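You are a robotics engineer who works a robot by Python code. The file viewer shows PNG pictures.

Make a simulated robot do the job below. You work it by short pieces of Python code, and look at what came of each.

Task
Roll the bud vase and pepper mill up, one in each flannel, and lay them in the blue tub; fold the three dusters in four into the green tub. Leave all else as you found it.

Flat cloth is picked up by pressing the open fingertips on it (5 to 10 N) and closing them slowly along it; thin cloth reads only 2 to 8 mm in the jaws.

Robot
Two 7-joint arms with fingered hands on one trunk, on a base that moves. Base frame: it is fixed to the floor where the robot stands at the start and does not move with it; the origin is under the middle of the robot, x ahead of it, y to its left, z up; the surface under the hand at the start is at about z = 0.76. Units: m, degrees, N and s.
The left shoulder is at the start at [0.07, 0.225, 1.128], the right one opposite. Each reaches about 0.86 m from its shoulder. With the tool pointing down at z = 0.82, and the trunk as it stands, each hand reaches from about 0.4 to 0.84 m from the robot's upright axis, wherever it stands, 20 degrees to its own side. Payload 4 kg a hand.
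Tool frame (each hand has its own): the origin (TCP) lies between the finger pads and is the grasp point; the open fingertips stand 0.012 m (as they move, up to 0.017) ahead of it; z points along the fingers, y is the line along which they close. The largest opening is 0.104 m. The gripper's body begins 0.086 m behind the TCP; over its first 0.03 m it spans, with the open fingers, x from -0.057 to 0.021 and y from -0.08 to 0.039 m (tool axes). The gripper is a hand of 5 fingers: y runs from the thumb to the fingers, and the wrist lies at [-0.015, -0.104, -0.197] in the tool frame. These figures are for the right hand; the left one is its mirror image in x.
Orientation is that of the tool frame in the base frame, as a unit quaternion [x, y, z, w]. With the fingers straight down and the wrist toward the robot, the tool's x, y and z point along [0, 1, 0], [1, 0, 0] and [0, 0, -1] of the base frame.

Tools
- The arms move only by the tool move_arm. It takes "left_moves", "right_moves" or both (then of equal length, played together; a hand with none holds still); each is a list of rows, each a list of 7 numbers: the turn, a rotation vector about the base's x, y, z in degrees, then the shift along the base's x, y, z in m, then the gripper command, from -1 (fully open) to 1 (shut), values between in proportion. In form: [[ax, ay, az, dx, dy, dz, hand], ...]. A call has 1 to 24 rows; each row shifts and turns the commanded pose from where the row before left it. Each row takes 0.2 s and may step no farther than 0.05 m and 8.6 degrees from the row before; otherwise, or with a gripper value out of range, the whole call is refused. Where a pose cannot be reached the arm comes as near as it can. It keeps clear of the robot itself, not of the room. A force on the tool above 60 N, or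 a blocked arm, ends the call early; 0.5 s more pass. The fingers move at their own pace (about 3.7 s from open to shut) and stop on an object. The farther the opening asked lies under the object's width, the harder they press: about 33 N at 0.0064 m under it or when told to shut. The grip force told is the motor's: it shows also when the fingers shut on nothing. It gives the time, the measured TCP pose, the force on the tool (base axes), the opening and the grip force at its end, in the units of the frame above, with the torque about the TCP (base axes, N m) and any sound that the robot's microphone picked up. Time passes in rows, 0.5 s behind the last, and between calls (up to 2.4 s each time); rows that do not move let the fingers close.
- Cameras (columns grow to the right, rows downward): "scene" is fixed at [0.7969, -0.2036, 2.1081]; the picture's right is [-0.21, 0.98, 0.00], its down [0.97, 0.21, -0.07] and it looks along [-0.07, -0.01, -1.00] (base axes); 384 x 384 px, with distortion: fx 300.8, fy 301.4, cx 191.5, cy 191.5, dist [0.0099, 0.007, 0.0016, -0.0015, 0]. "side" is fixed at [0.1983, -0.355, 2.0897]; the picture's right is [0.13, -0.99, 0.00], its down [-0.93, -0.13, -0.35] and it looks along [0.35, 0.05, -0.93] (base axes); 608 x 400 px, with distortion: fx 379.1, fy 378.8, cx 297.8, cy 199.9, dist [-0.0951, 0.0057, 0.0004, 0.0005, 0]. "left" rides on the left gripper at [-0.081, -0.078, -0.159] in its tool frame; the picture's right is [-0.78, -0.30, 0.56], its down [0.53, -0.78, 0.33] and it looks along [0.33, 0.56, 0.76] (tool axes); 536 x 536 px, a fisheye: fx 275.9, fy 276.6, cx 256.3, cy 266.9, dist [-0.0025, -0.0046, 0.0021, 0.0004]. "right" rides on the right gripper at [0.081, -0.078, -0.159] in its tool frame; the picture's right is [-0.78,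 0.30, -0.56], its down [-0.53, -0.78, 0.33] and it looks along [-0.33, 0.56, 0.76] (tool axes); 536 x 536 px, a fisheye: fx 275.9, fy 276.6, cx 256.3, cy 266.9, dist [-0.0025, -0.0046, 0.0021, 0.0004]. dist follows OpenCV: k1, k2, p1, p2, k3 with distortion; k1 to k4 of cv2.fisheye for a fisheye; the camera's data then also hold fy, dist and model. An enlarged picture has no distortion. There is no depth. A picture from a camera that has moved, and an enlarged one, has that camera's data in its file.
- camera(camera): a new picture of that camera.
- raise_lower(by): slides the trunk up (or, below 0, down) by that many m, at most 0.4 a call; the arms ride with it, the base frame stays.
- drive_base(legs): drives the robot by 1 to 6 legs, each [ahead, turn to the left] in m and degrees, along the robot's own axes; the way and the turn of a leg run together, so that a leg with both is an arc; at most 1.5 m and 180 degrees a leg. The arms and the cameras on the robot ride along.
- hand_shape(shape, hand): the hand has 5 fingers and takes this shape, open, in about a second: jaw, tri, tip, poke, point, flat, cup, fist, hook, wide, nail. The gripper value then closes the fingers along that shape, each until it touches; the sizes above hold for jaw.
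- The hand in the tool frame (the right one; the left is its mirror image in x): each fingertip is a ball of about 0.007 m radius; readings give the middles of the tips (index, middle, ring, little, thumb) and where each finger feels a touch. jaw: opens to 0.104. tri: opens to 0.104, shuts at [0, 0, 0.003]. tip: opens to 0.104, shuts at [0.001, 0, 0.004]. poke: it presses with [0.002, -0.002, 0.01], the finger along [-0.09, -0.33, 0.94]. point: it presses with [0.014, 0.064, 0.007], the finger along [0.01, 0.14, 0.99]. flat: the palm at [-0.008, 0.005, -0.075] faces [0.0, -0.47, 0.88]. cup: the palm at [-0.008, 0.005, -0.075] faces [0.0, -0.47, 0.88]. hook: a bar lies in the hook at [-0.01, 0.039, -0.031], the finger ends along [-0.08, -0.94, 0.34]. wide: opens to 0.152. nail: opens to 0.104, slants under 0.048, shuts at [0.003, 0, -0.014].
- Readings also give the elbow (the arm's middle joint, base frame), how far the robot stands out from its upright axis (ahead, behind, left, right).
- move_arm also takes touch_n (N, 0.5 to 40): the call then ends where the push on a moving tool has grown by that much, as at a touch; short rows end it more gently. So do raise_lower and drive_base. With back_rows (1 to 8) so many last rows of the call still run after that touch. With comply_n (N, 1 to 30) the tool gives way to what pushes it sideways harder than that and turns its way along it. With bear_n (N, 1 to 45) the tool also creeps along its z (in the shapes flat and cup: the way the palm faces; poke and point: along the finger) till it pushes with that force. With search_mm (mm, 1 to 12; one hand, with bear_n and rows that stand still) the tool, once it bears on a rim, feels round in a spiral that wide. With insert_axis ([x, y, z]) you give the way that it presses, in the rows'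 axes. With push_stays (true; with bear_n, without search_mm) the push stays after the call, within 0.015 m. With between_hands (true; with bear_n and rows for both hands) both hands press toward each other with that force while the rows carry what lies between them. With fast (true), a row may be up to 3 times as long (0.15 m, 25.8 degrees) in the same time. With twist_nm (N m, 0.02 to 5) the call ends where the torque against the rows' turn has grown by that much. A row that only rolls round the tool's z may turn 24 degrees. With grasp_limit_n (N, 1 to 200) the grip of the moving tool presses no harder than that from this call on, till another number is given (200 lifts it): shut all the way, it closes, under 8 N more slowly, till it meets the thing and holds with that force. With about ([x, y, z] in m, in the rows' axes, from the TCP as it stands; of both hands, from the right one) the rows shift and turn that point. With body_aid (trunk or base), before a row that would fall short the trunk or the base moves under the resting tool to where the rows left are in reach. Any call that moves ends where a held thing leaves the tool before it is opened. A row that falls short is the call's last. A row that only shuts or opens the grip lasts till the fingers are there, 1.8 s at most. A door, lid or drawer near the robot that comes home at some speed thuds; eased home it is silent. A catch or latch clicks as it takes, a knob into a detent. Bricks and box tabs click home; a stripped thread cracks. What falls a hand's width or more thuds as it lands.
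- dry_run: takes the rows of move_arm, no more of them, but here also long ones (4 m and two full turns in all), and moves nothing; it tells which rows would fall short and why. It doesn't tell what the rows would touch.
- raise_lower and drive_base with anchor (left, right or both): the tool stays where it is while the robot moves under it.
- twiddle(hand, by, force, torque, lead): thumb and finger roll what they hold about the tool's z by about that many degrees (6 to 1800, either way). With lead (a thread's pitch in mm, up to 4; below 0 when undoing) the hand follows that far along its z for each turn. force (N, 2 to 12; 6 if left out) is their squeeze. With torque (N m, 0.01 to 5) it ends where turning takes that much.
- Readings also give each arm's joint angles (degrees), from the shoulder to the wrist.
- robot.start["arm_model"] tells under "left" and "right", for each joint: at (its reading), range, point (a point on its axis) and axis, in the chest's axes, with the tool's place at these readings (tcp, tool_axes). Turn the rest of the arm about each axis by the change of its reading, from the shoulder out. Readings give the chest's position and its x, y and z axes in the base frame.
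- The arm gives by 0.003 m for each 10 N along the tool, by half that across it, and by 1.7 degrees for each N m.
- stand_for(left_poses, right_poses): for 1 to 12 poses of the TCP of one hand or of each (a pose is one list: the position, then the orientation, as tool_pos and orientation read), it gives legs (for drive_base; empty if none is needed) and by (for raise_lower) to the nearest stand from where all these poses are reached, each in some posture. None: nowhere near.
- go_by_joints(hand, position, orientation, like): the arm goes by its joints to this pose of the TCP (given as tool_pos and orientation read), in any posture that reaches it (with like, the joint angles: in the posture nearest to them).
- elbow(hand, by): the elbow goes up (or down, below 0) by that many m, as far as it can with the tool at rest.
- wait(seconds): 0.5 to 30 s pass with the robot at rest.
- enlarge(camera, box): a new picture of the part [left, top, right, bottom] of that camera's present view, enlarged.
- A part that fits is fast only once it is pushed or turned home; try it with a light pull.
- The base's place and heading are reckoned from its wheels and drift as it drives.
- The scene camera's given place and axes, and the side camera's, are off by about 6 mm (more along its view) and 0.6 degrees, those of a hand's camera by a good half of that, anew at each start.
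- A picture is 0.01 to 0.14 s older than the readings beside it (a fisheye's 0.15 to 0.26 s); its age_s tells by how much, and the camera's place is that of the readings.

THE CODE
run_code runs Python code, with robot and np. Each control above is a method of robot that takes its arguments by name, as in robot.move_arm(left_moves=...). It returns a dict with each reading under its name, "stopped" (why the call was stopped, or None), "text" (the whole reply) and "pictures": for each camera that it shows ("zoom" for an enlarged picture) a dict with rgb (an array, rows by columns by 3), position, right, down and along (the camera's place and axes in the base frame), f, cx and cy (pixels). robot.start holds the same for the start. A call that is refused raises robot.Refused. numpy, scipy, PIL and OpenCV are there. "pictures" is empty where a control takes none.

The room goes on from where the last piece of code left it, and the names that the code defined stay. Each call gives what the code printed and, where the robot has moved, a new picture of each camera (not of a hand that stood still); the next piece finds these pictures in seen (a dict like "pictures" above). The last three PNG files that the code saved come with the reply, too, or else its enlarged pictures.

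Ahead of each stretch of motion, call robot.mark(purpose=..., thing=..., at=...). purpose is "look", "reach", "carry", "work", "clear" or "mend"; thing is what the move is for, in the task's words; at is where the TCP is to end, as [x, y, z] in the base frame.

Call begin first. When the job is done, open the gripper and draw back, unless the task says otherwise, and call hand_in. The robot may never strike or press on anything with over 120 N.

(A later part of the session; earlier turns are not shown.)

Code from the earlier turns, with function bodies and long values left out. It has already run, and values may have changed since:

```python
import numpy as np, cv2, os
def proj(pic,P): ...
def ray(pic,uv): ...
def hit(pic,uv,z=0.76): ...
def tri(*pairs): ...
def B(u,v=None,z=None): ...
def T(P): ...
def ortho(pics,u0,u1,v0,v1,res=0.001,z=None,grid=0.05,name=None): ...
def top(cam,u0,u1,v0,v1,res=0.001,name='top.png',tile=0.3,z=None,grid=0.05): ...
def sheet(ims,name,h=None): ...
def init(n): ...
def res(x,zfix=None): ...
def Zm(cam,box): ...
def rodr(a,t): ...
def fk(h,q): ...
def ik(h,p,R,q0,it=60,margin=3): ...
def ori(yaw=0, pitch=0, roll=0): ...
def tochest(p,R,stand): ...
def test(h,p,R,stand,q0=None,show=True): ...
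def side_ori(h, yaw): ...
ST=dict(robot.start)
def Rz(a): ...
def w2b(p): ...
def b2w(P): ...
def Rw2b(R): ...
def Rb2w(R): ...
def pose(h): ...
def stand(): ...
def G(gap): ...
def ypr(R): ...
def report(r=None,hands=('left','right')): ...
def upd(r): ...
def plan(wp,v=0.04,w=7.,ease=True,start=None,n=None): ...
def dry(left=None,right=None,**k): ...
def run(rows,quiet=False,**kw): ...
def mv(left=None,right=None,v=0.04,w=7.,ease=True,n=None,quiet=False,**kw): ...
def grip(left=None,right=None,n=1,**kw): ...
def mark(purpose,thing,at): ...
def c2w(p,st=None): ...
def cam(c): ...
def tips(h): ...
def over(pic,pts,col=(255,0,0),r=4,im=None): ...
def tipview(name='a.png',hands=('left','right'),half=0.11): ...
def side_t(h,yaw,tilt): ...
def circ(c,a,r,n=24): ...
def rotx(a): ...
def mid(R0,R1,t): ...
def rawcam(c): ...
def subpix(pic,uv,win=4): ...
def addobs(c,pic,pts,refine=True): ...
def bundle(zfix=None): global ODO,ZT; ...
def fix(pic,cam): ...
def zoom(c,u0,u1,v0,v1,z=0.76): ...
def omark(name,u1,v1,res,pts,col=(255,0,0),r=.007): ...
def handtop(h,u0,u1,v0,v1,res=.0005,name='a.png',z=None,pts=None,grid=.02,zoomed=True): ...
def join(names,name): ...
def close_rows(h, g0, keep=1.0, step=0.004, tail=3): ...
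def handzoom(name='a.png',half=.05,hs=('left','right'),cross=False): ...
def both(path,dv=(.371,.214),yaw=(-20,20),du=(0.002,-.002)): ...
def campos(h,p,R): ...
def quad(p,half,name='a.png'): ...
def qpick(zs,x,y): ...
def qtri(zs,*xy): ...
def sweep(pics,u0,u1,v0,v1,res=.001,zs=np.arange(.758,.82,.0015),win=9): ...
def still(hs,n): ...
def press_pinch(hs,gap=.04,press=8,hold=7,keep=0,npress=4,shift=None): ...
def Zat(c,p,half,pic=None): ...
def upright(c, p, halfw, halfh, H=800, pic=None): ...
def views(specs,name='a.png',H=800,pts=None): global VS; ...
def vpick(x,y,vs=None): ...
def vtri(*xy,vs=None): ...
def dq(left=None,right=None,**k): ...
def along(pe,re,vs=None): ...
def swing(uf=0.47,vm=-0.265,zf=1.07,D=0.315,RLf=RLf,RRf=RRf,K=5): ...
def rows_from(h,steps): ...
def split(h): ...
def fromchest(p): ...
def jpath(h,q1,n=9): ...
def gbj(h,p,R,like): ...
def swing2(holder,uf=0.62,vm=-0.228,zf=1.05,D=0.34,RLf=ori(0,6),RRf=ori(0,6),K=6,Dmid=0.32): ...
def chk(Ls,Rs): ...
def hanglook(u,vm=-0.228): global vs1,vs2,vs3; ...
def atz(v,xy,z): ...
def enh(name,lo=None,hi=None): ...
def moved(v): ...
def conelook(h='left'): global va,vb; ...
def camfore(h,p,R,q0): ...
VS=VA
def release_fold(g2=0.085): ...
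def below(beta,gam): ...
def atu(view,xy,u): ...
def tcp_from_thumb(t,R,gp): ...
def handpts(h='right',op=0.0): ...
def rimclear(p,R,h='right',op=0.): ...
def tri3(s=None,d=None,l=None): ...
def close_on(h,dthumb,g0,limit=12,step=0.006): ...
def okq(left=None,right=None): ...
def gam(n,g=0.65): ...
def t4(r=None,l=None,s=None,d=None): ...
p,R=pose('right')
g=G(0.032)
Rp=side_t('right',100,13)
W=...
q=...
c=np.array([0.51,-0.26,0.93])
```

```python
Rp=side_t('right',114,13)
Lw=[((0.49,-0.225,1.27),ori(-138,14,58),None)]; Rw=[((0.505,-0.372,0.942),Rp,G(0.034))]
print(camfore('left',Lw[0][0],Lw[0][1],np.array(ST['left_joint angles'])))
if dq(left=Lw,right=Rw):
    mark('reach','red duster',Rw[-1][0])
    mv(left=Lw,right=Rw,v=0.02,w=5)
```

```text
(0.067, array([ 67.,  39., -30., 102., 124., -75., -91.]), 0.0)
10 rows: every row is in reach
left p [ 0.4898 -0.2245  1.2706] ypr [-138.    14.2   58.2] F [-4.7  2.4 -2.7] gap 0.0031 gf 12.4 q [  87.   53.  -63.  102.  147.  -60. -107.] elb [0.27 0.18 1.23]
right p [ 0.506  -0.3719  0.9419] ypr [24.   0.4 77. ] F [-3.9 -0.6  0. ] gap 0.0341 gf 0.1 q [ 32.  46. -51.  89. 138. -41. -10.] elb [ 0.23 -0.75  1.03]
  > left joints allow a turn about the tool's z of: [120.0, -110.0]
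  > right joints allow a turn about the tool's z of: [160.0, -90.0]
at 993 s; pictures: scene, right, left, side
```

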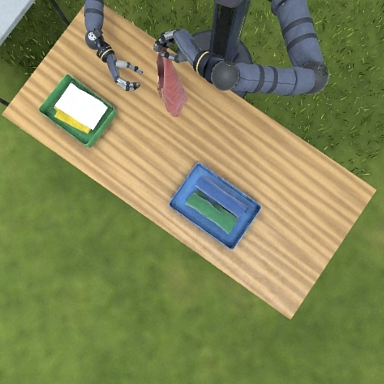

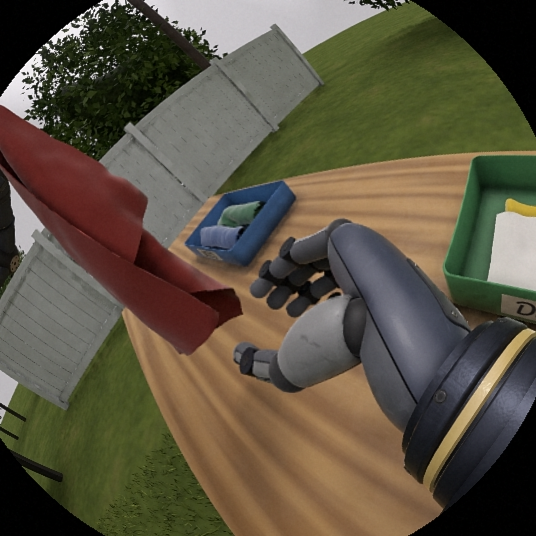

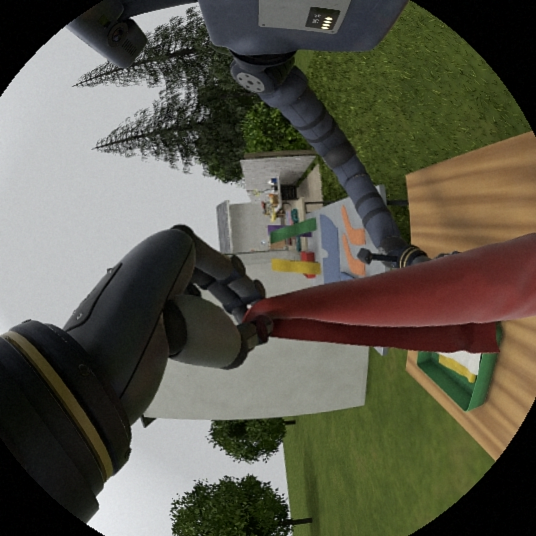

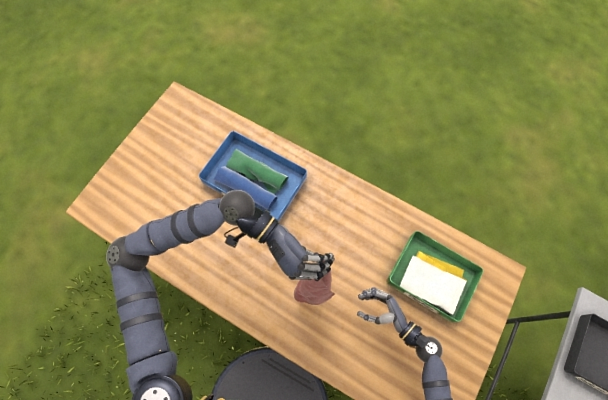

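```python
c=np.array([0.465,-0.27,0.94])
views([('right',c,0.07,0.07),('left',c,0.07,0.07),('side',c,0.07,0.07)],'a.png',560); VA=list(VS); gam('a.png',0.75)
```

```text
[560, 560, 560]
at 996 s; pictures: a.png
```

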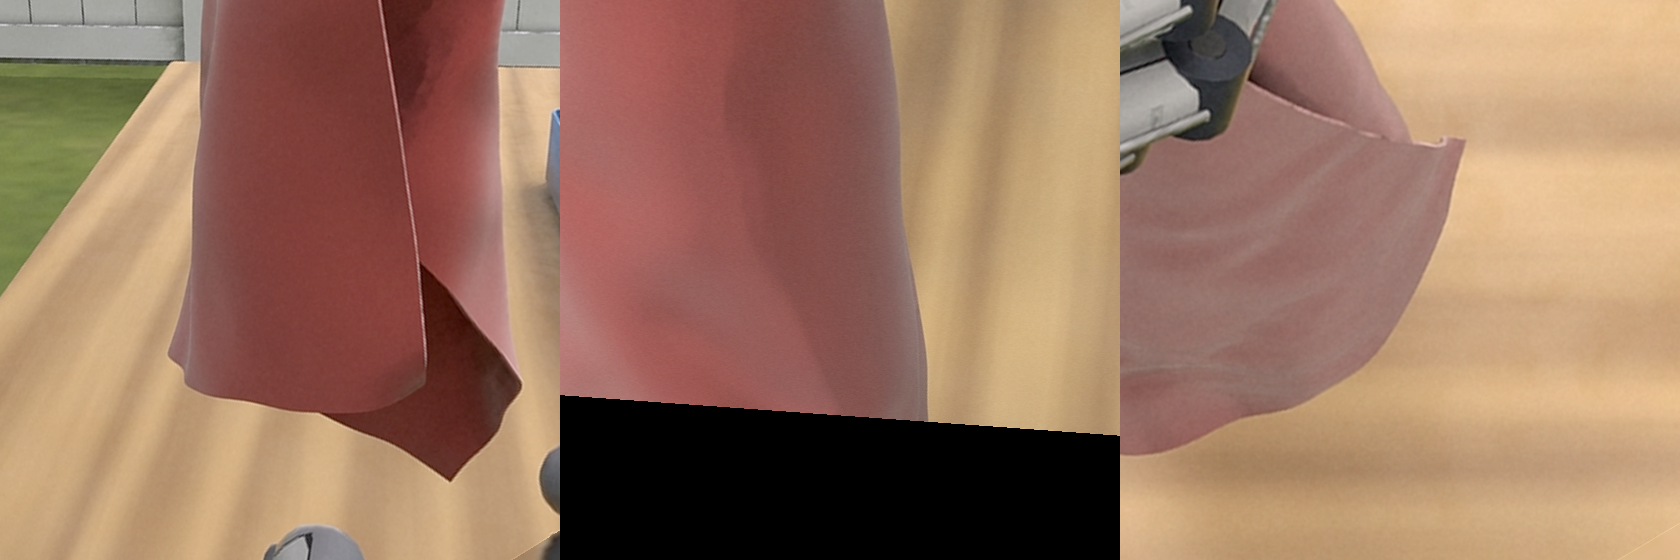

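```python
Dc=vtri((425,384),(1465,140),vs=VA)
c=Dc+[-0.015,0.005,0.012]
views([('right',c,0.04,0.04),('side',c,0.04,0.04),('scene',c,0.04,0.04)],'a.png',560,pts=[Dc]); VA=list(VS); gam('a.png',0.75)
```

```text
[ 0.5024 -0.287   0.9216] [0.0008 0.0008]
[560, 560, 560]
at 996 s; pictures: a.png
```

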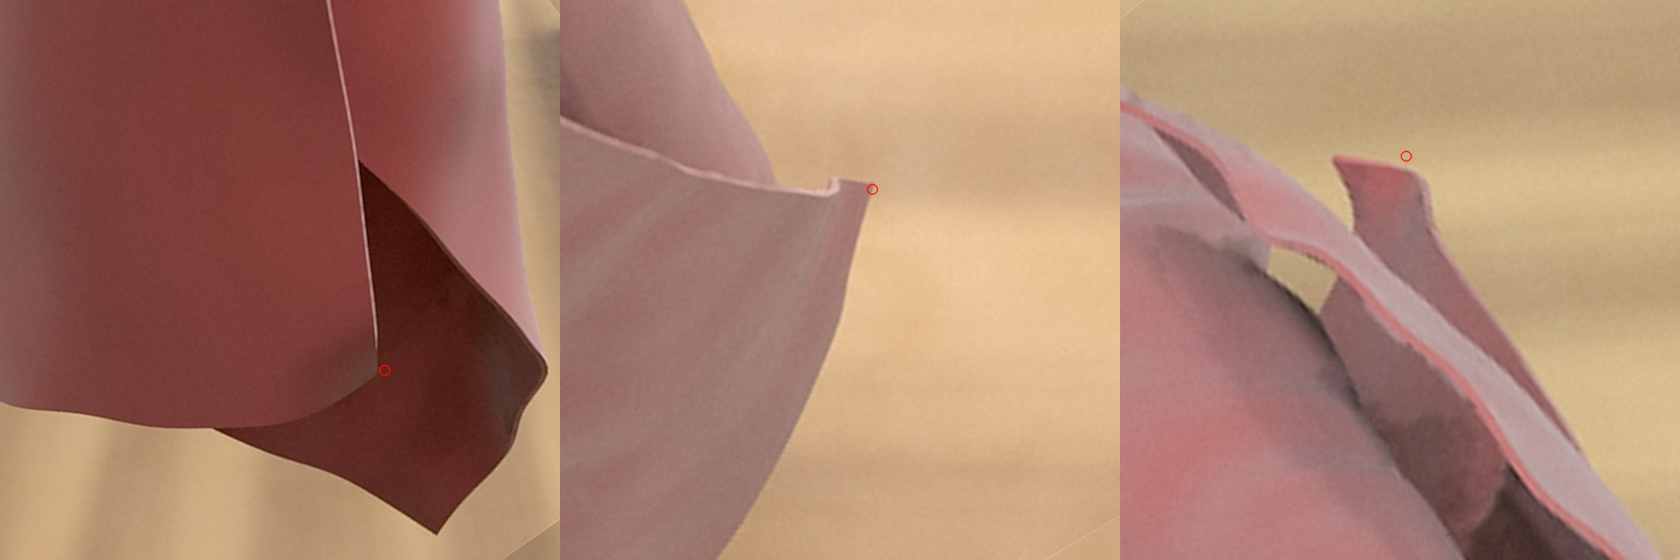

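```python
Dc=vtri((377,372),(870,185),vs=VA); vtri((377,372),(1420,175),vs=[VA[0],VA[2]]) if False else None
print('short'); ES=along([(340,400),(300,418),(250,426),(170,427),(80,412)],[(870,185),(850,260),(838,330),(805,410),(760,495),(720,558)],vs=VA)
print('long'); along([(373,290),(364,210),(352,120)],[(838,180),(830,194),(770,190),(700,175),(620,140)],vs=VA)
qr=np.array(ST['right_joint angles'])
for az in (130,138,146):
    Rp=side_t('right',az,13); pg=np.array([0.487,-0.283,0.93])
    ok,t=okq(right=[(pg-0.06*Rp[:,2],Rp,None),(pg,Rp,None)]); print(az,ok,camfore('right',pg-0.06*Rp[:,2],Rp,qr),rimclear(pg-0.06*Rp[:,2],Rp,op=0.03))
```

```text
[ 0.5022 -0.2868  0.9213] [0.0008 0.0008]
short
(340, 400) [ 0.4961 -0.2848  0.9153] [0.0001 0.0001]
(300, 418) [ 0.4905 -0.2836  0.9116] [0.0001 0.0001]
(250, 426) [ 0.4832 -0.2824  0.9096] [0.0002 0.0002]
(170, 427) [ 0.4709 -0.2771  0.9062] [0.0001 0.0001]
(80, 412) [ 0.4564 -0.2691  0.9041] [0.0001 0.0001]
long
(373, 290) [ 0.5013 -0.2722  0.9269] [0. 0.]
(364, 210) [ 0.4998 -0.2702  0.9391] [0. 0.]
(352, 120) [ 0.4979 -0.269   0.9529] [0. 0.]
130 True (0.106, array([ 33.,  21., -29.,  70., 111., -74.,  -3.]), 0.0) (np.float64(0.089), np.float64(0.891), array([ 0.553, -0.483,  1.058]))
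138 True (0.105, array([ 41.,  18., -33.,  58., 113., -82.,  -8.]), 0.0) (np.float64(0.089), np.float64(0.891), array([ 0.58 , -0.472,  1.058]))
146 True (0.101, array([ 49.,  13., -37.,  43., 115., -91., -15.]), 0.0) (np.float64(0.088), np.float64(0.891), array([ 0.605, -0.457,  1.058]))
at 996 s; pictures: scene, side
```

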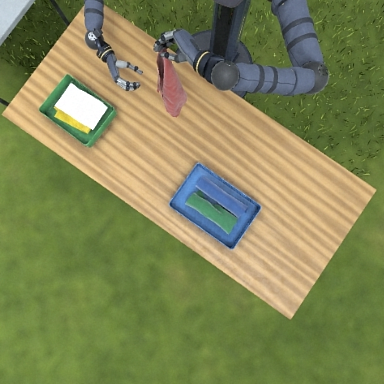

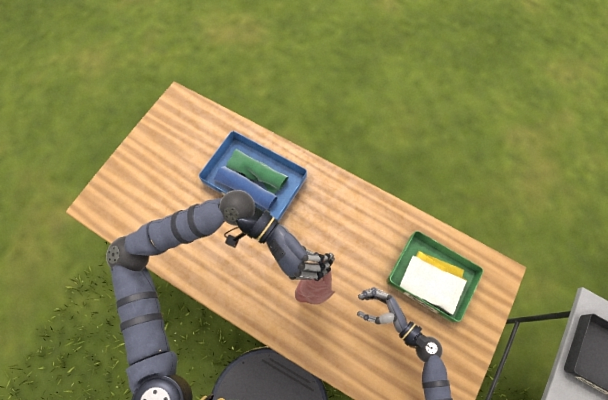

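```python
Rp=side_t('right',142,13); g0=0.03
p,R=pose('right')
ts=[(0.508,-0.322,0.929),(0.492,-0.306,0.926),(0.4695,-0.299,0.925)]
W=[(tcp_from_thumb(ts[0],mid(R,Rp,0.9),g0),mid(R,Rp,0.9),G(g0))]+[(tcp_from_thumb(t,Rp,g0),Rp,G(g0)) for t in ts[1:]]
if dq(right=W):
    mark('reach','red duster',W[-1][0])
    mv(right=W,v=0.014,w=6)
    T_=tips('right'); print(T_)
    c=np.array([0.487,-0.28,0.93])
    views([('right',c,0.04,0.04),('side',c,0.04,0.04),('scene',c,0.04,0.04)],'a.png',560,pts=[T_[0],T_[4],Dc]); VA=list(VS); gam('a.png',0.75)
```

```text
7 rows: every row is in reach
right p [ 0.4853 -0.2826  0.9261] ypr [52.  -0.2 77. ] F [-2.2 -2.1 -0.2] gap 0.0310 gf 0.1 q [ 46.  24. -60.  64. 134. -68. -15.] elb [ 0.32 -0.64  1.02]
  > right joints allow a turn about the tool's z of: [130.0, -50.0]
[[ 0.4952 -0.2625  0.9314]
 [ 0.498  -0.2645  0.9141]
 [ 0.5037 -0.2682  0.8997]
 [ 0.5166 -0.2775  0.8887]
 [ 0.4699 -0.2989  0.9252]]
[560, 560, 560]
at 998 s; pictures: scene, right, side, a.png
```

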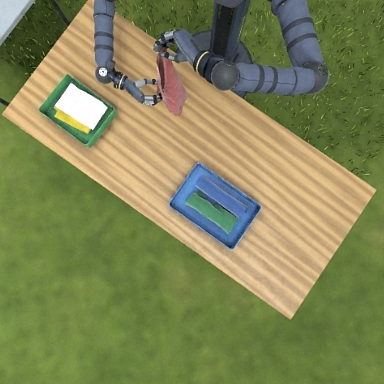

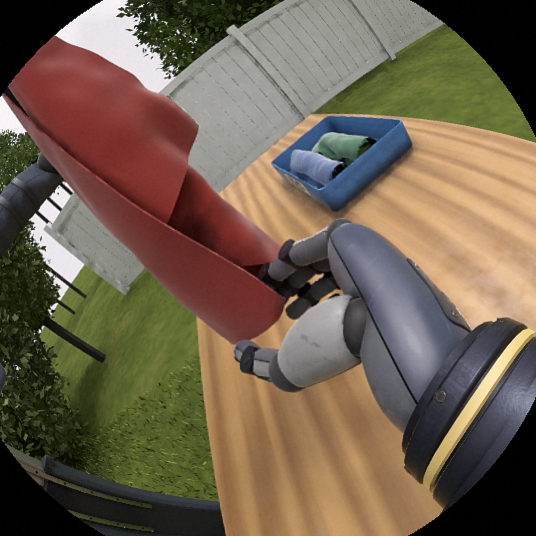

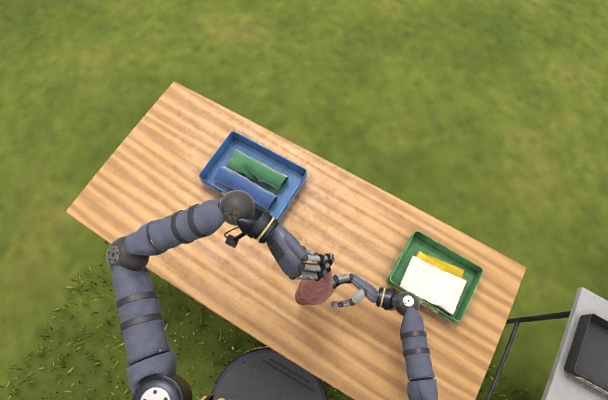

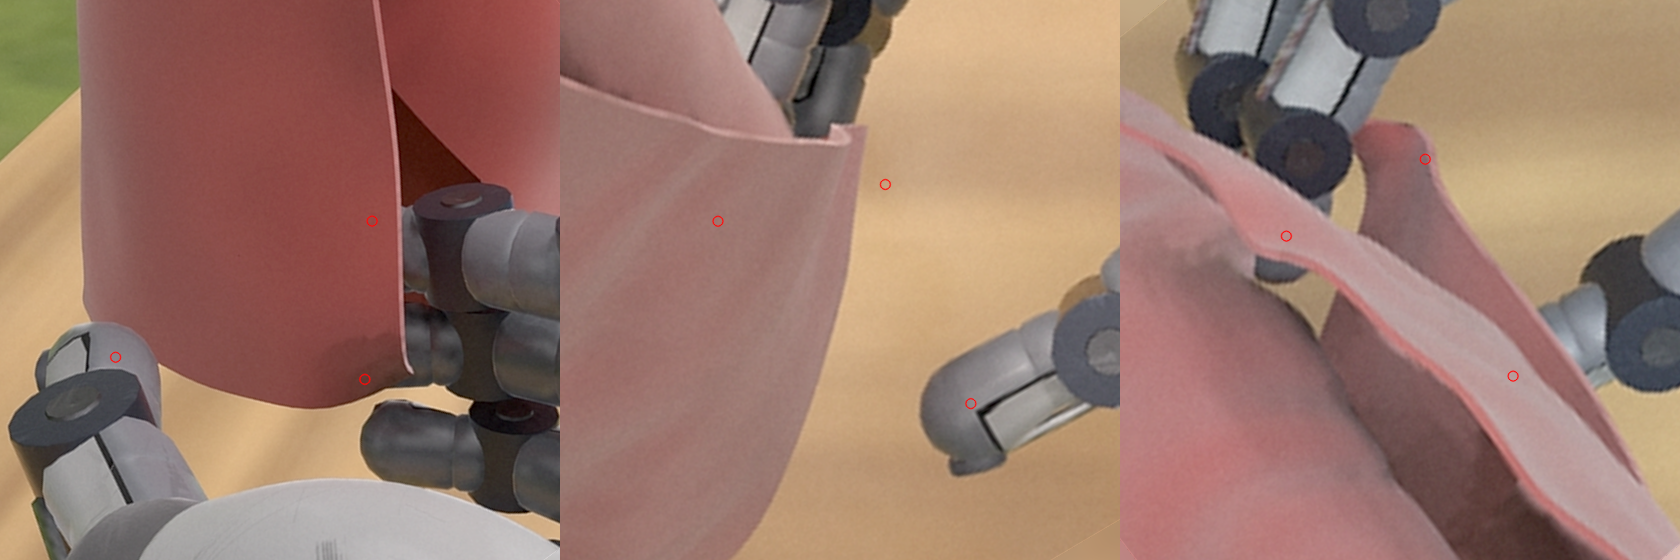

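```python
p,R=pose('right')
mark('reach','red duster',p)
close_on('right',0.014*R[:,1]+np.array([0.005,-0.001,0]),0.03)
T_=tips('right'); F_=np.array(ST['right_fingertips']); print(np.linalg.norm(F_[:4]-F_[4],axis=1))
c=np.array([0.487,-0.28,0.93])
views([('right',c,0.04,0.04),('side',c,0.04,0.04),('scene',c,0.04,0.04)],'a.png',560,pts=[T_[0],T_[4]]); VA=list(VS); gam('a.png',0.75)
for rl in (0,15,25):
    Ls,Rs=swing2('left',uf=0.605,vm=-0.205,zf=1.05,D=0.342,RLf=ori(0,6,rl))
    print(rl); chk(Ls,Rs); dq(Ls,Rs)
```

```text
right p [ 0.4903 -0.2843  0.9253] ypr [52.  -0.2 77. ] F [-3.1 -0.1 -0.5] gap 0.0000 gf 12.2 q [ 47.  24. -60.  62. 134. -69. -15.] elb [ 0.32 -0.64  1.02]
  > right joints allow a turn about the tool's z of: [130.0, -40.0]
[0.0157 0.0171 0.0299 0.0481]
[560, 560, 560]
0
[ 0.51 -0.18  1.27] [ 0.51 -0.31  0.97] twist 157 cam 0.46 edge in tools [-0.6 -0.   0.8] [ 1.   0.2 -0.1] err 0.000 0.000 [ 42.  29. -43.  81. 108. -67.   7.]
[ 0.53 -0.14  1.27] [ 0.53 -0.33  1.01] twist 124 cam 0.44 edge in tools [-0.6  0.1  0.8] [ 1.   0.2 -0.1] err 0.000 0.000 [ 49.  36. -46.  93.  95. -64.  25.]
[ 0.55 -0.11  1.25] [ 0.55 -0.35  1.04] twist 90 cam 0.39 edge in tools [-0.7  0.3  0.7] [ 1.   0.2 -0.1] err 0.000 0.000 [ 60.  41. -54. 100.  83. -64.  40.]
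[ 0.57 -0.08  1.19] [ 0.57 -0.36  1.05] twist 55 cam 0.32 edge in tools [-0.8  0.4  0.5] [ 1.   0.2 -0.1] err 0.000 0.000 [ 71.  42. -65. 105.  70. -66.  54.]
[ 0.59 -0.05  1.13] [ 0.59 -0.37  1.05] twist 23 cam 0.25 edge in tools [-0.9  0.3  0.2] [ 1.   0.1 -0. ] err 0.000 0.000 [ 80.  39. -76. 107.  57. -72.  66.]
[ 0.6  -0.03  1.05] [ 0.6  -0.38  1.05] twist 0 cam 0.18 edge in tools [-1. -0.  0.] [ 1. -0. -0.] err 0.000 0.000 [ 89.  33. -87. 105.  48. -81.  77.]
21 rows: every row is in reach
15
[ 0.51 -0.18  1.27] [ 0.51 -0.31  0.97] twist 156 cam 0.46 edge in tools [-0.7  0.   0.7] [ 1.   0.2 -0.1] err 0.000 0.000 [ 42.  29. -43.  81. 108. -67.   7.]
[ 0.53 -0.14  1.27] [ 0.53 -0.33  1.01] twist 124 cam 0.43 edge in tools [-0.7  0.2  0.7] [ 1.   0.2 -0.1] err 0.000 0.000 [ 49.  36. -46.  93.  95. -64.  25.]
[ 0.55 -0.11  1.25] [ 0.55 -0.35  1.04] twist 89 cam 0.38 edge in tools [-0.7  0.4  0.6] [ 1.   0.2 -0.1] err 0.000 0.000 [ 60.  41. -54. 100.  83. -64.  40.]
[ 0.57 -0.08  1.19] [ 0.57 -0.36  1.05] twist 53 cam 0.30 edge in tools [-0.9  0.4  0.3] [ 1.   0.2 -0.1] err 0.000 0.000 [ 71.  42. -65. 105.  70. -66.  54.]
[ 0.59 -0.05  1.13] [ 0.59 -0.37  1.05] twist 21 cam 0.21 edge in tools [-1.   0.3  0. ] [ 1.   0.1 -0. ] err 0.000 0.000 [ 80.  39. -76. 107.  57. -72.  66.]
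[ 0.6  -0.03  1.05] [ 0.6  -0.38  1.05] twist -0 cam 0.14 edge in tools [-1.  -0.  -0.3] [ 1. -0. -0.] err 0.000 0.000 [ 89.  33. -87. 105.  48. -81.  77.]
21 rows: every row is in reach
25
[ 0.51 -0.18  1.27] [ 0.51 -0.31  0.97] twist 156 cam 0.46 edge in tools [-0.7  0.   0.7] [ 1.   0.2 -0.1] err 0.000 0.000 [ 42.  29. -43.  81. 108. -67.   7.]
[ 0.53 -0.14  1.27] [ 0.53 -0.33  1.01] twist 124 cam 0.43 edge in tools [-0.7  0.3  0.7] [ 1.   0.2 -0.1] err 0.000 0.000 [ 49.  36. -46.  93.  95. -64.  25.]
[ 0.55 -0.11  1.25] [ 0.55 -0.35  1.04] twist 88 cam 0.37 edge in tools [-0.8  0.4  0.5] [ 1.   0.2 -0.1] err 0.000 0.000 [ 60.  41. -54. 100.  83. -64.  40.]
[ 0.57 -0.08  1.19] [ 0.57 -0.36  1.05] twist 51 cam 0.28 edge in tools [-0.9  0.5  0.2] [ 1.   0.2 -0.1] err 0.000 0.000 [ 71.  42. -65. 105.  70. -66.  54.]
[ 0.59 -0.05  1.13] [ 0.59 -0.37  1.05] twist 20 cam 0.20 edge in tools [-0.9  0.3 -0.1] [ 1.   0.1 -0. ] err 0.000 0.000 [ 80.  39. -76. 107.  57. -72.  66.]
[ 0.6  -0.03  1.05] [ 0.6  -0.38  1.05] twist 0 cam 0.13 edge in tools [-0.9 -0.  -0.4] [ 1. -0. -0.] err 0.000 0.000 [ 89.  33. -87. 105.  48. -81.  77.]
21 rows: every row is in reach
at 1004 s; pictures: scene, right, side, a.png
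```

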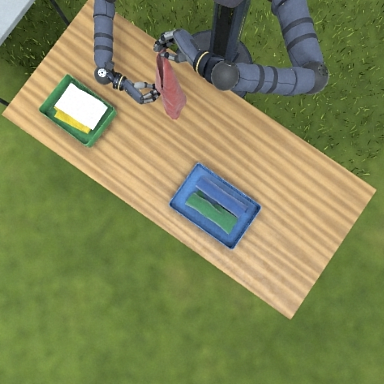

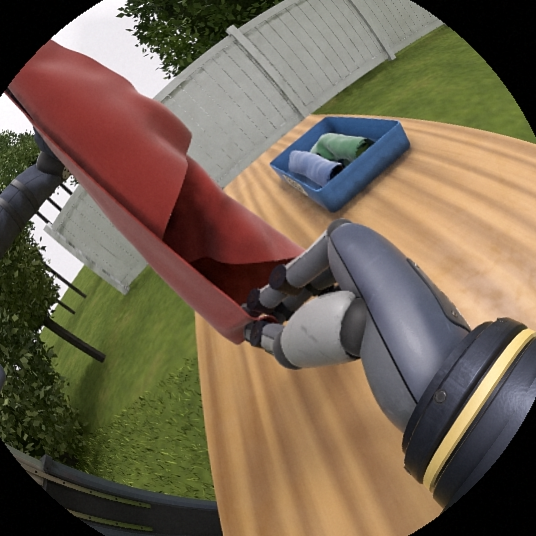

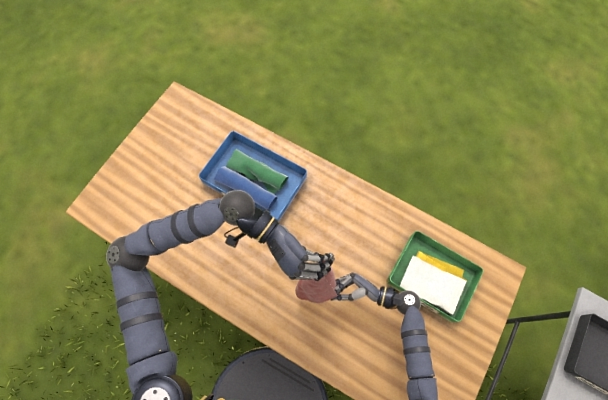

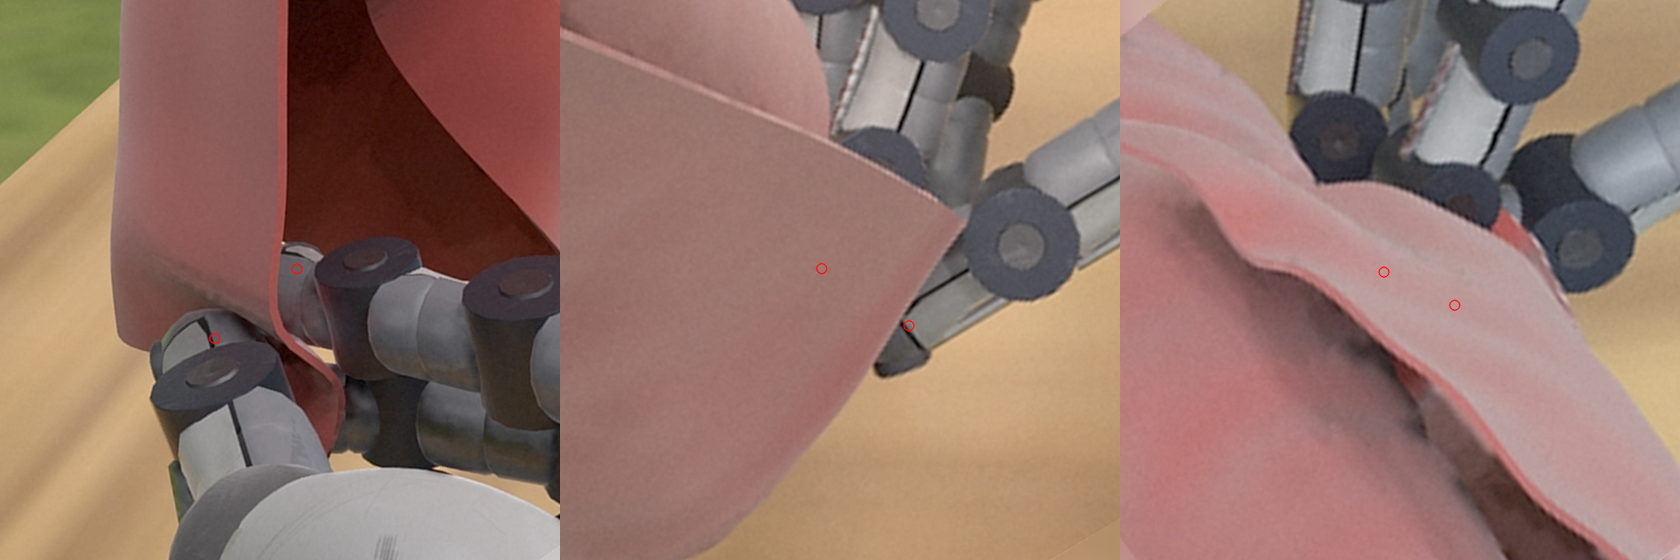

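```python
Ls,Rs=swing2('left',uf=0.595,vm=-0.222,zf=1.05,D=0.342,RLf=ori(0,6,14))
offs=[0.03,0.055,0.055,0.035,0.012,0]
Rs2=[]
for (l,_),(r,RR),o in zip(Ls,Rs,offs):
    d=r+[-o,0,0]-l; D=np.linalg.norm(r-l); Rs2.append((l+d/np.linalg.norm(d)*D,RR))
print([round(float(np.linalg.norm(l[0]-r[0])),3) for l,r in zip(Ls,Rs2)])
ql=np.array(ST['left_joint angles'])
for l in Ls:
    a=camfore('left',l[0],l[1],ql); ql=a[1]; print(a)
seq=[(0.575,1.012,6),(0.525,0.985,10),(0.475,0.955,14),(0.43,0.915,16),(0.395,0.872,14)]
L2=[(np.array((u,-0.051,z)),ori(0,pt,14)) for u,z,pt in seq]; R2=[(np.array((u,-0.393,z)),ori(0,pt)) for u,z,pt in seq]
if dq(Ls+L2,Rs2+R2):
    mark('carry','red duster',Rs2[-1][0])
    mv(left=Ls,right=Rs2,v=0.025,w=7)
```

```text
[0.33, 0.32, 0.32, 0.32, 0.33, 0.342]
(0.087, array([ 67.,  51., -34., 110., 118., -60., -73.]), 0.0)
(0.1, array([ 68.,  56., -33., 115., 101., -56., -45.]), 0.0)
(0.106, array([ 73.,  61., -41., 119.,  81., -56., -15.]), 0.0)
(0.106, array([ 76.,  61., -52., 122.,  61., -63.,  12.]), 0.0)
(0.106, array([ 79.,  57., -66., 119.,  48., -74.,  35.]), 0.0)
(0.106, array([ 83.,  50., -80., 110.,  44., -82.,  54.]), 0.0)
28 rows: every row is in reach
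left p [ 0.5957 -0.0516  1.0507] ypr [ 0.2  6.  13.6] F [-0.7  0.9  1. ] gap 0.0002 gf 12.6 q [ 97.  50. -99. 110.  49. -75.  61.] elb [0.29 0.16 1.26]
right p [ 0.5953 -0.3931  1.0508] ypr [ 0.1  6.  -0.3] F [ 0.7 -0.  -0.1] gap 0.0000 gf 12.3 q [ 89.  36. -87. 108.  48. -81.  77.] elb [ 0.37 -0.7   1.22]
  > left joints allow a turn about the tool's z of: [200.0, -130.0]
  > right joints allow a turn about the tool's z of: [120.0, -210.0]
at 1010 s; pictures: scene, right, left, side
```

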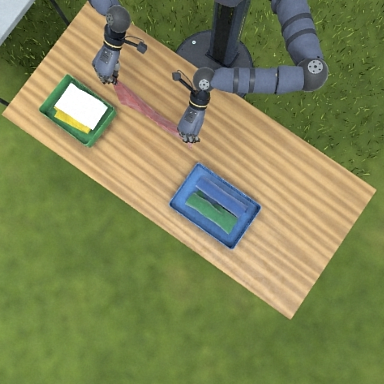

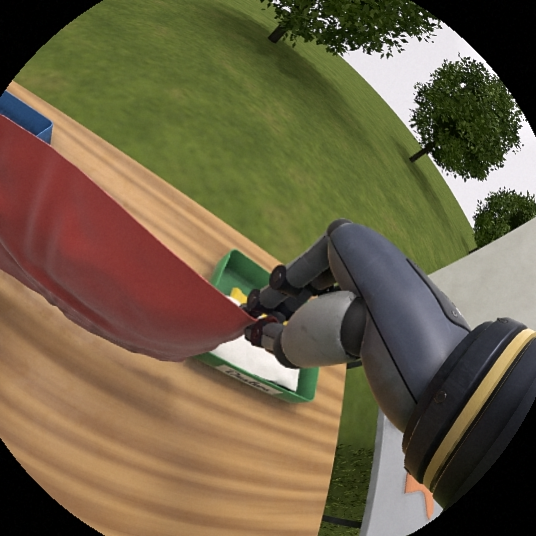

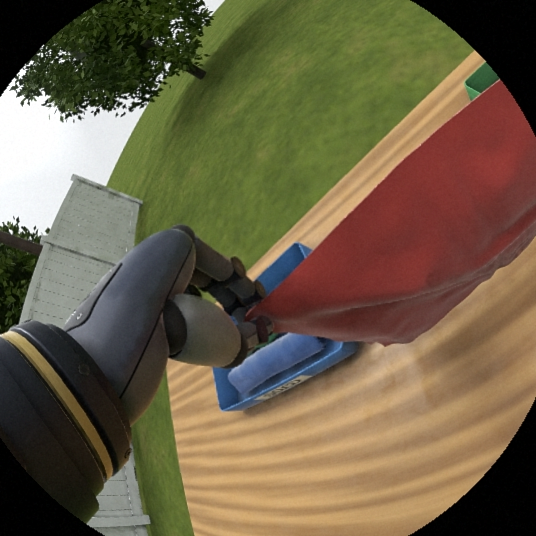

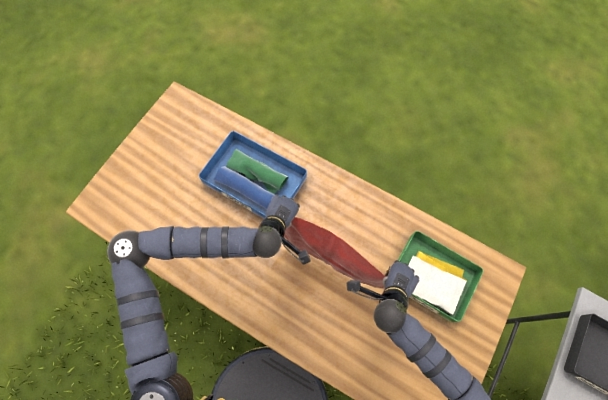

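```python
hanglook(0.595,-0.222)
```

```text
[1125]
[1125]
[642, 642]
at 1011 s; pictures: a.png, b.png, c.png
```

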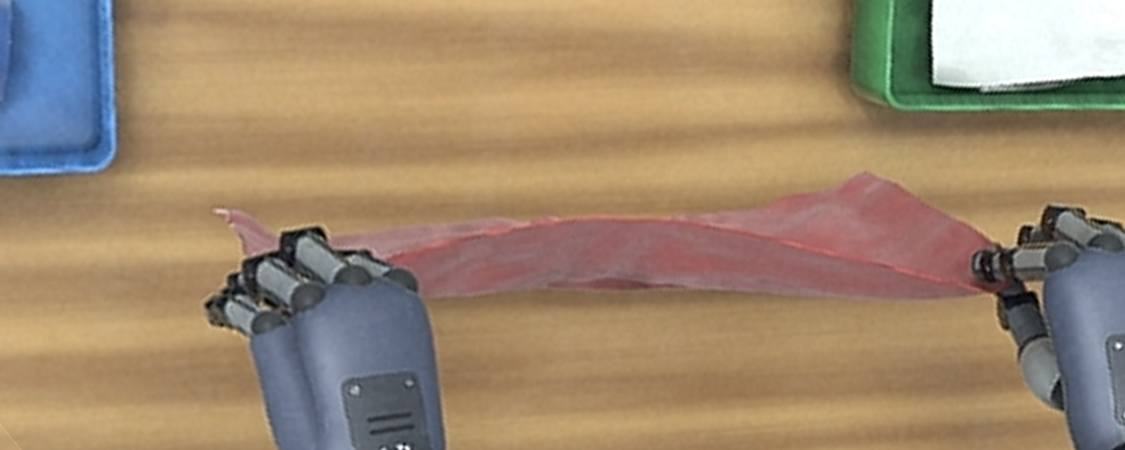

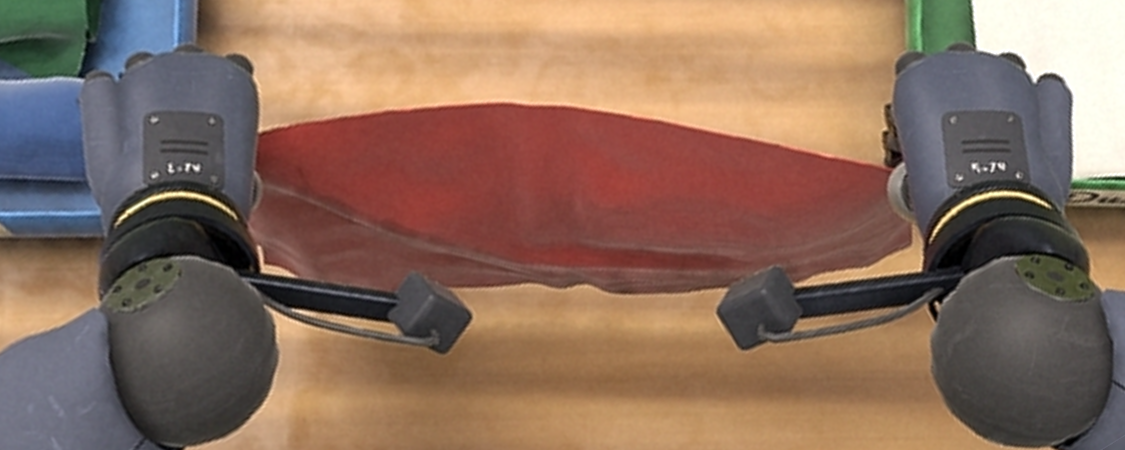

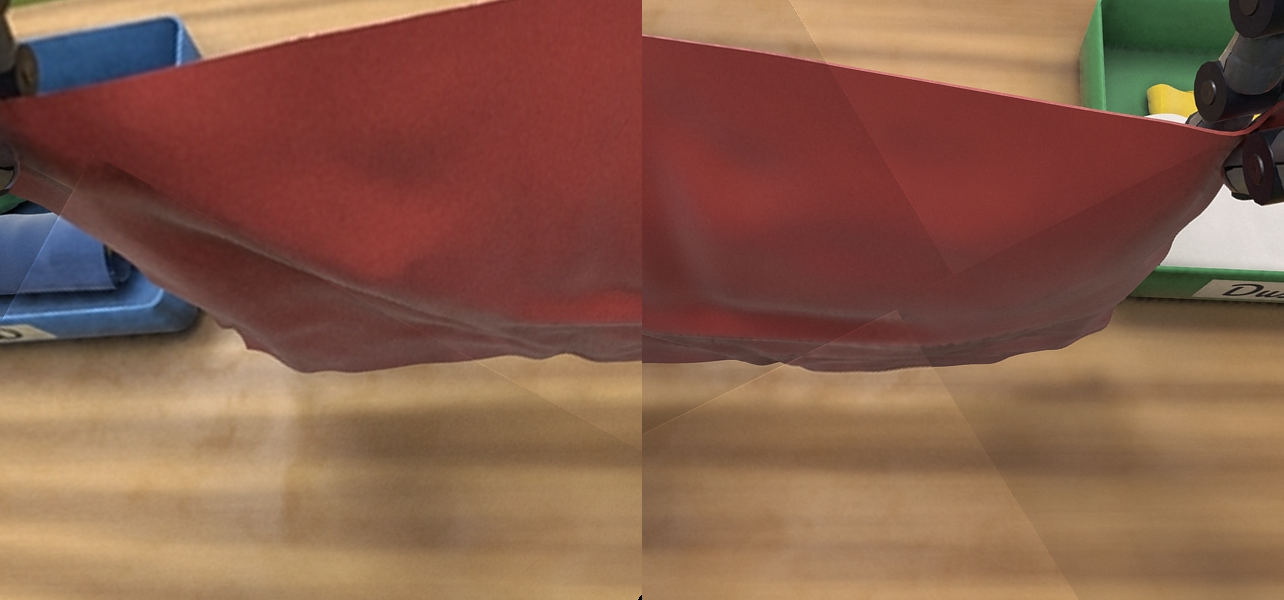

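```python
import linecache
print(pose('left'), pose('right'))
print(L2); print(R2)
```

```text
(array([ 0.5957, -0.0516,  1.0507]), array([[-0.0287,  0.9945,  0.1007],
       [ 0.972 ,  0.0042,  0.2351],
       [ 0.2333,  0.1046, -0.9667]])) (array([ 0.5953, -0.3931,  1.0508]), array([[-0.0019,  0.9945,  0.1047],
       [ 1.    ,  0.0024, -0.0045],
       [-0.0048,  0.1047, -0.9945]]))
[(array([ 0.575, -0.051,  1.012]), array([[-0.0253,  0.9945,  0.1014],
       [ 0.9703,  0.    ,  0.2419],
       [ 0.2406,  0.1045, -0.965 ]])), (array([ 0.525, -0.051,  0.985]), array([[-0.042 ,  0.9848,  0.1685],
       [ 0.9703,  0.    ,  0.2419],
       [ 0.2382,  0.1736, -0.9556]])), (array([ 0.475, -0.051,  0.955]), array([[-0.0585,  0.9703,  0.2347],
       [ 0.9703,  0.    ,  0.2419],
       [ 0.2347,  0.2419, -0.9415]])), (array([ 0.43 , -0.051,  0.915]), array([[-0.0667,  0.9613,  0.2674],
       [ 0.9703,  0.    ,  0.2419],
       [ 0.2326,  0.2756, -0.9327]])), (array([ 0.395, -0.051,  0.872]), array([[-0.0585,  0.9703,  0.2347],
       [ 0.9703,  0.    ,  0.2419],
       [ 0.2347,  0.2419, -0.9415]]))]
[(array([ 0.575, -0.393,  1.012]), array([[ 0.    ,  0.9945,  0.1045],
       [ 1.    ,  0.    ,  0.    ],
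       [ 0.    ,  0.1045, -0.9945]])), (array([ 0.525, -0.393,  0.985]), array([[ 0.    ,  0.9848,  0.1736],
       [ 1.    ,  0.    ,  0.    ],
       [ 0.    ,  0.1736, -0.9848]])), (array([ 0.475, -0.393,  0.955]), array([[ 0.    ,  0.9703,  0.2419],
       [ 1.    ,  0.    ,  0.    ],
       [ 0.    ,  0.2419, -0.9703]])), (array([ 0.43 , -0.393,  0.915]), array([[ 0.    ,  0.9613,  0.2756],
       [ 1.    ,  0.    ,  0.    ],
       [ 0.    ,  0.2756, -0.9613]])), (array([ 0.395, -0.393,  0.872]), array([[ 0.    ,  0.9703,  0.2419],
       [ 1.    ,  0.    ,  0.    ],
       [ 0.    ,  0.2419, -0.9703]]))]
at 1011 s; pictures: none, as the robot has not moved
```

```python
mark('work','red duster',(0.395,-0.051,0.872))
r=mv(left=L2,right=R2,v=0.017,w=5)
print(pose('left')[0],pose('right')[0])
```

```text
left p [ 0.3942 -0.0501  0.8711] ypr [-0.2 13.7 14.4] F [-3.2  0.1  1.2] gap 0.0002 gf 12.4 q [  69.   61. -119.  139.   -6.  -87.   95.] elb [0.22 0.2  1.15]
right p [ 0.3949 -0.3927  0.8714] ypr [-0.2 14.2  0.3] F [ 1.  -0.3  0.1] gap 0.0000 gf 11.7 q [  62.   35. -111.  136.   -1. -100.  108.] elb [ 0.33 -0.7   1.09]
  > left joints allow a turn about the tool's z of: [290.0, -30.0]
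  > right joints allow a turn about the tool's z of: [20.0, -90.0]
[ 0.3942 -0.0501  0.8711] [ 0.3949 -0.3927  0.8714]
at 1016 s; pictures: scene, right, left, side
```

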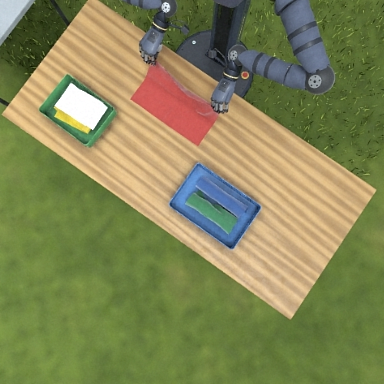

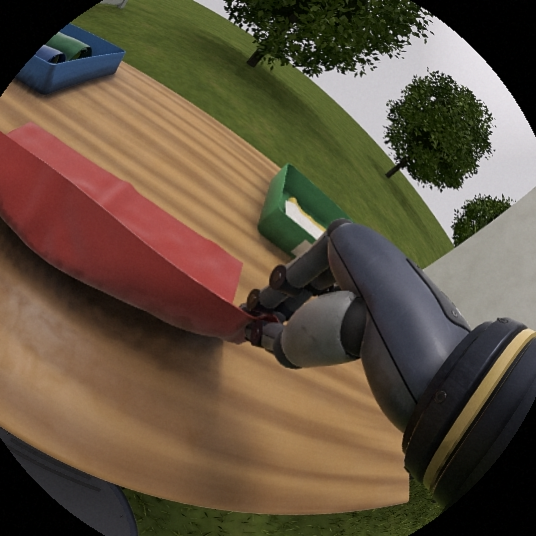

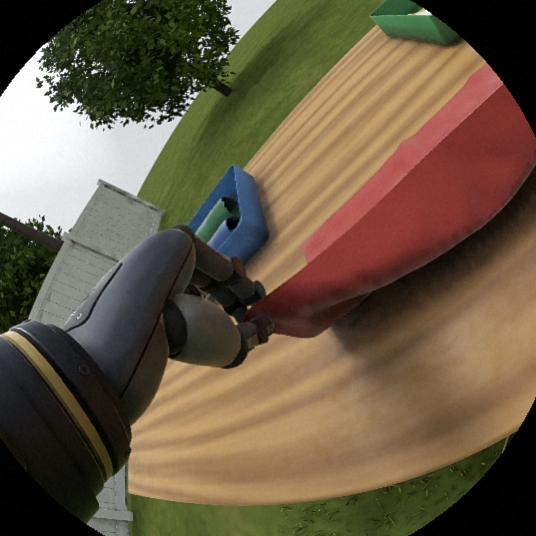

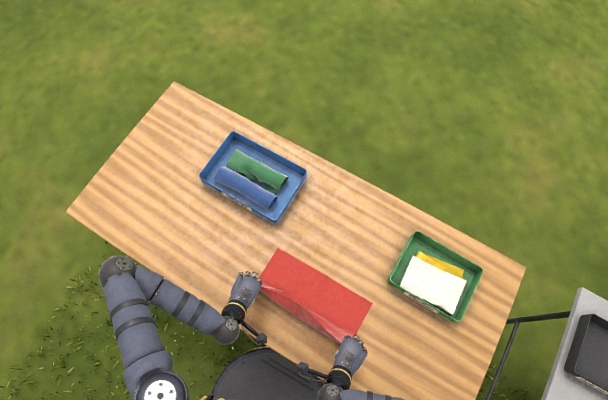

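```python
top('scene',0.36,0.66,-0.50,0.03,name='a.png',res=0.0005); top('side',0.36,0.66,-0.50,0.03,name='b.png',res=0.0005)
```

```text
at 1016 s; pictures: a.png, b.png
```

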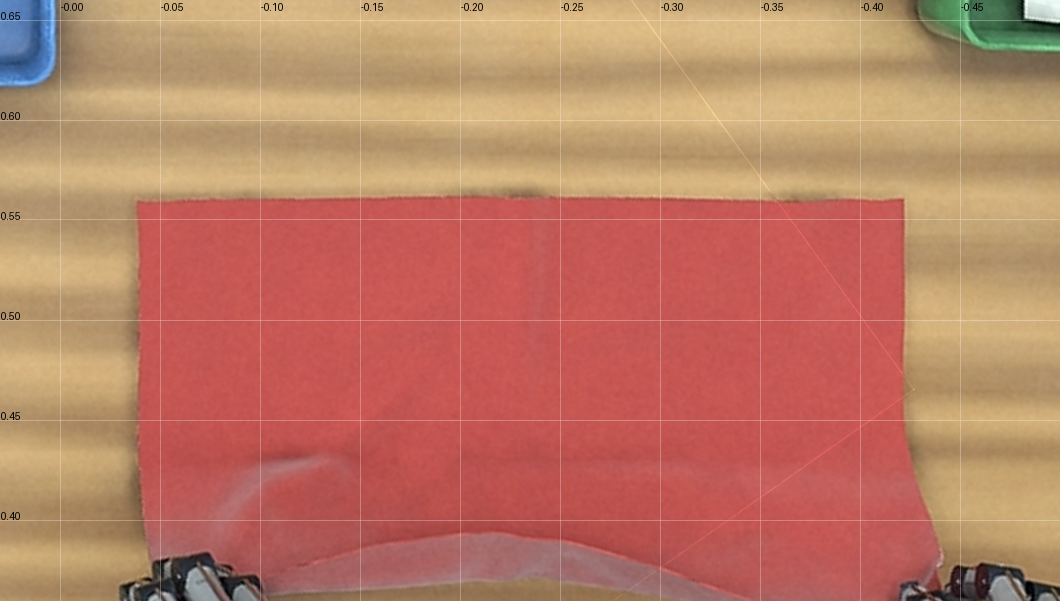

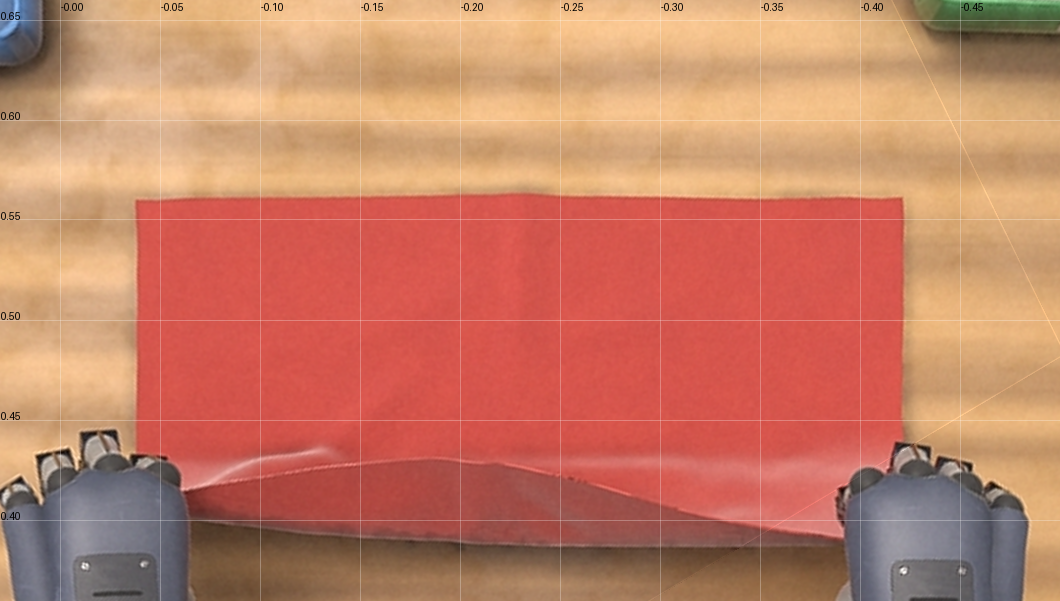

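```python
seq=[(0.438,0.864,6),(0.488,0.84,-6),(0.521,0.81,-16),(0.536,0.787,-22)]
vl=[-0.052,-0.054,-0.055,-0.056]; vr=[-0.396,-0.400,-0.402,-0.403]
L3=[(np.array((u,vl[i],z)),ori(0,p,14),1.) for i,(u,z,p) in enumerate(seq)]
R3=[(np.array((u,vr[i],z)),ori(0,p,0),1.) for i,(u,z,p) in enumerate(seq)]
print(L2[0], len(L2[0]))
L3=[x[:2] for x in L3]; R3=[x[:2] for x in R3]
ok=dq(L3,R3); print(ok)
```

```text
(array([ 0.575, -0.051,  1.012]), array([[-0.0253,  0.9945,  0.1014],
       [ 0.9703,  0.    ,  0.2419],
       [ 0.2406,  0.1045, -0.965 ]])) 2
7 rows: every row is in reach
True
at 1016 s; pictures: scene, side
```

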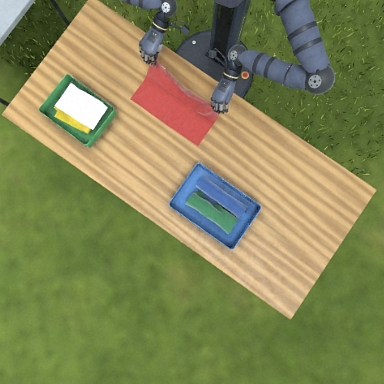

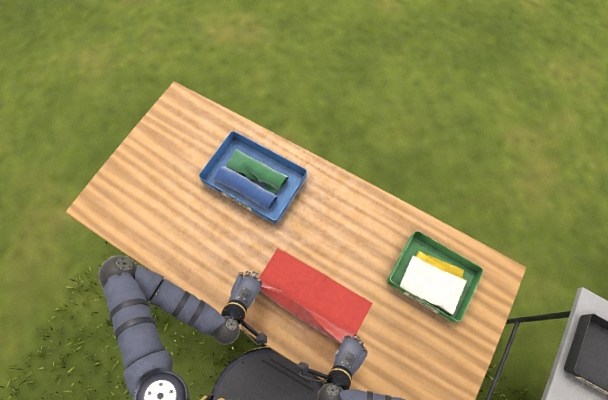

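```python
print(rimclear(R3[-1][0],R3[-1][1]), rimclear(R3[-1][0]+[0.018,0,0.006],ori(0,-10,0),op=0.035))
mark('work','red duster',(0.536,-0.056,0.787))
r=mv(left=L3,right=R3,v=0.015,w=5)
top('scene',0.36,0.66,-0.50,0.03,name='a.png',res=0.0005); top('side',0.36,0.66,-0.50,0.03,name='b.png',res=0.0005)
```

```text
(np.float64(0.03), np.float64(0.774), array([ 0.523, -0.322,  0.964])) (np.float64(0.015), np.float64(0.779), array([ 0.505, -0.322,  0.963]))
left p [ 0.5361 -0.0572  0.7874] ypr [ -0.2 -21.8  13.7] F [-1.2  0.1  1.5] gap 0.0002 gf 11.7 q [  77.   37. -111.   86.   58.  -62.   55.] elb [0.33 0.11 1.16]
right p [ 0.5357 -0.4035  0.7869] ypr [  0.3 -22.2  -0. ] F [ 0.6 -0.5 -0.1] gap 0.0000 gf 12.2 q [  70.   29. -100.   86.   58.  -63.   69.] elb [ 0.37 -0.67  1.12]
  > left joints allow a turn about the tool's z of: [100.0, -110.0]
  > right joints allow a turn about the tool's z of: [100.0, -110.0]
at 1019 s; pictures: scene, right, left, side, a.png, b.png
```

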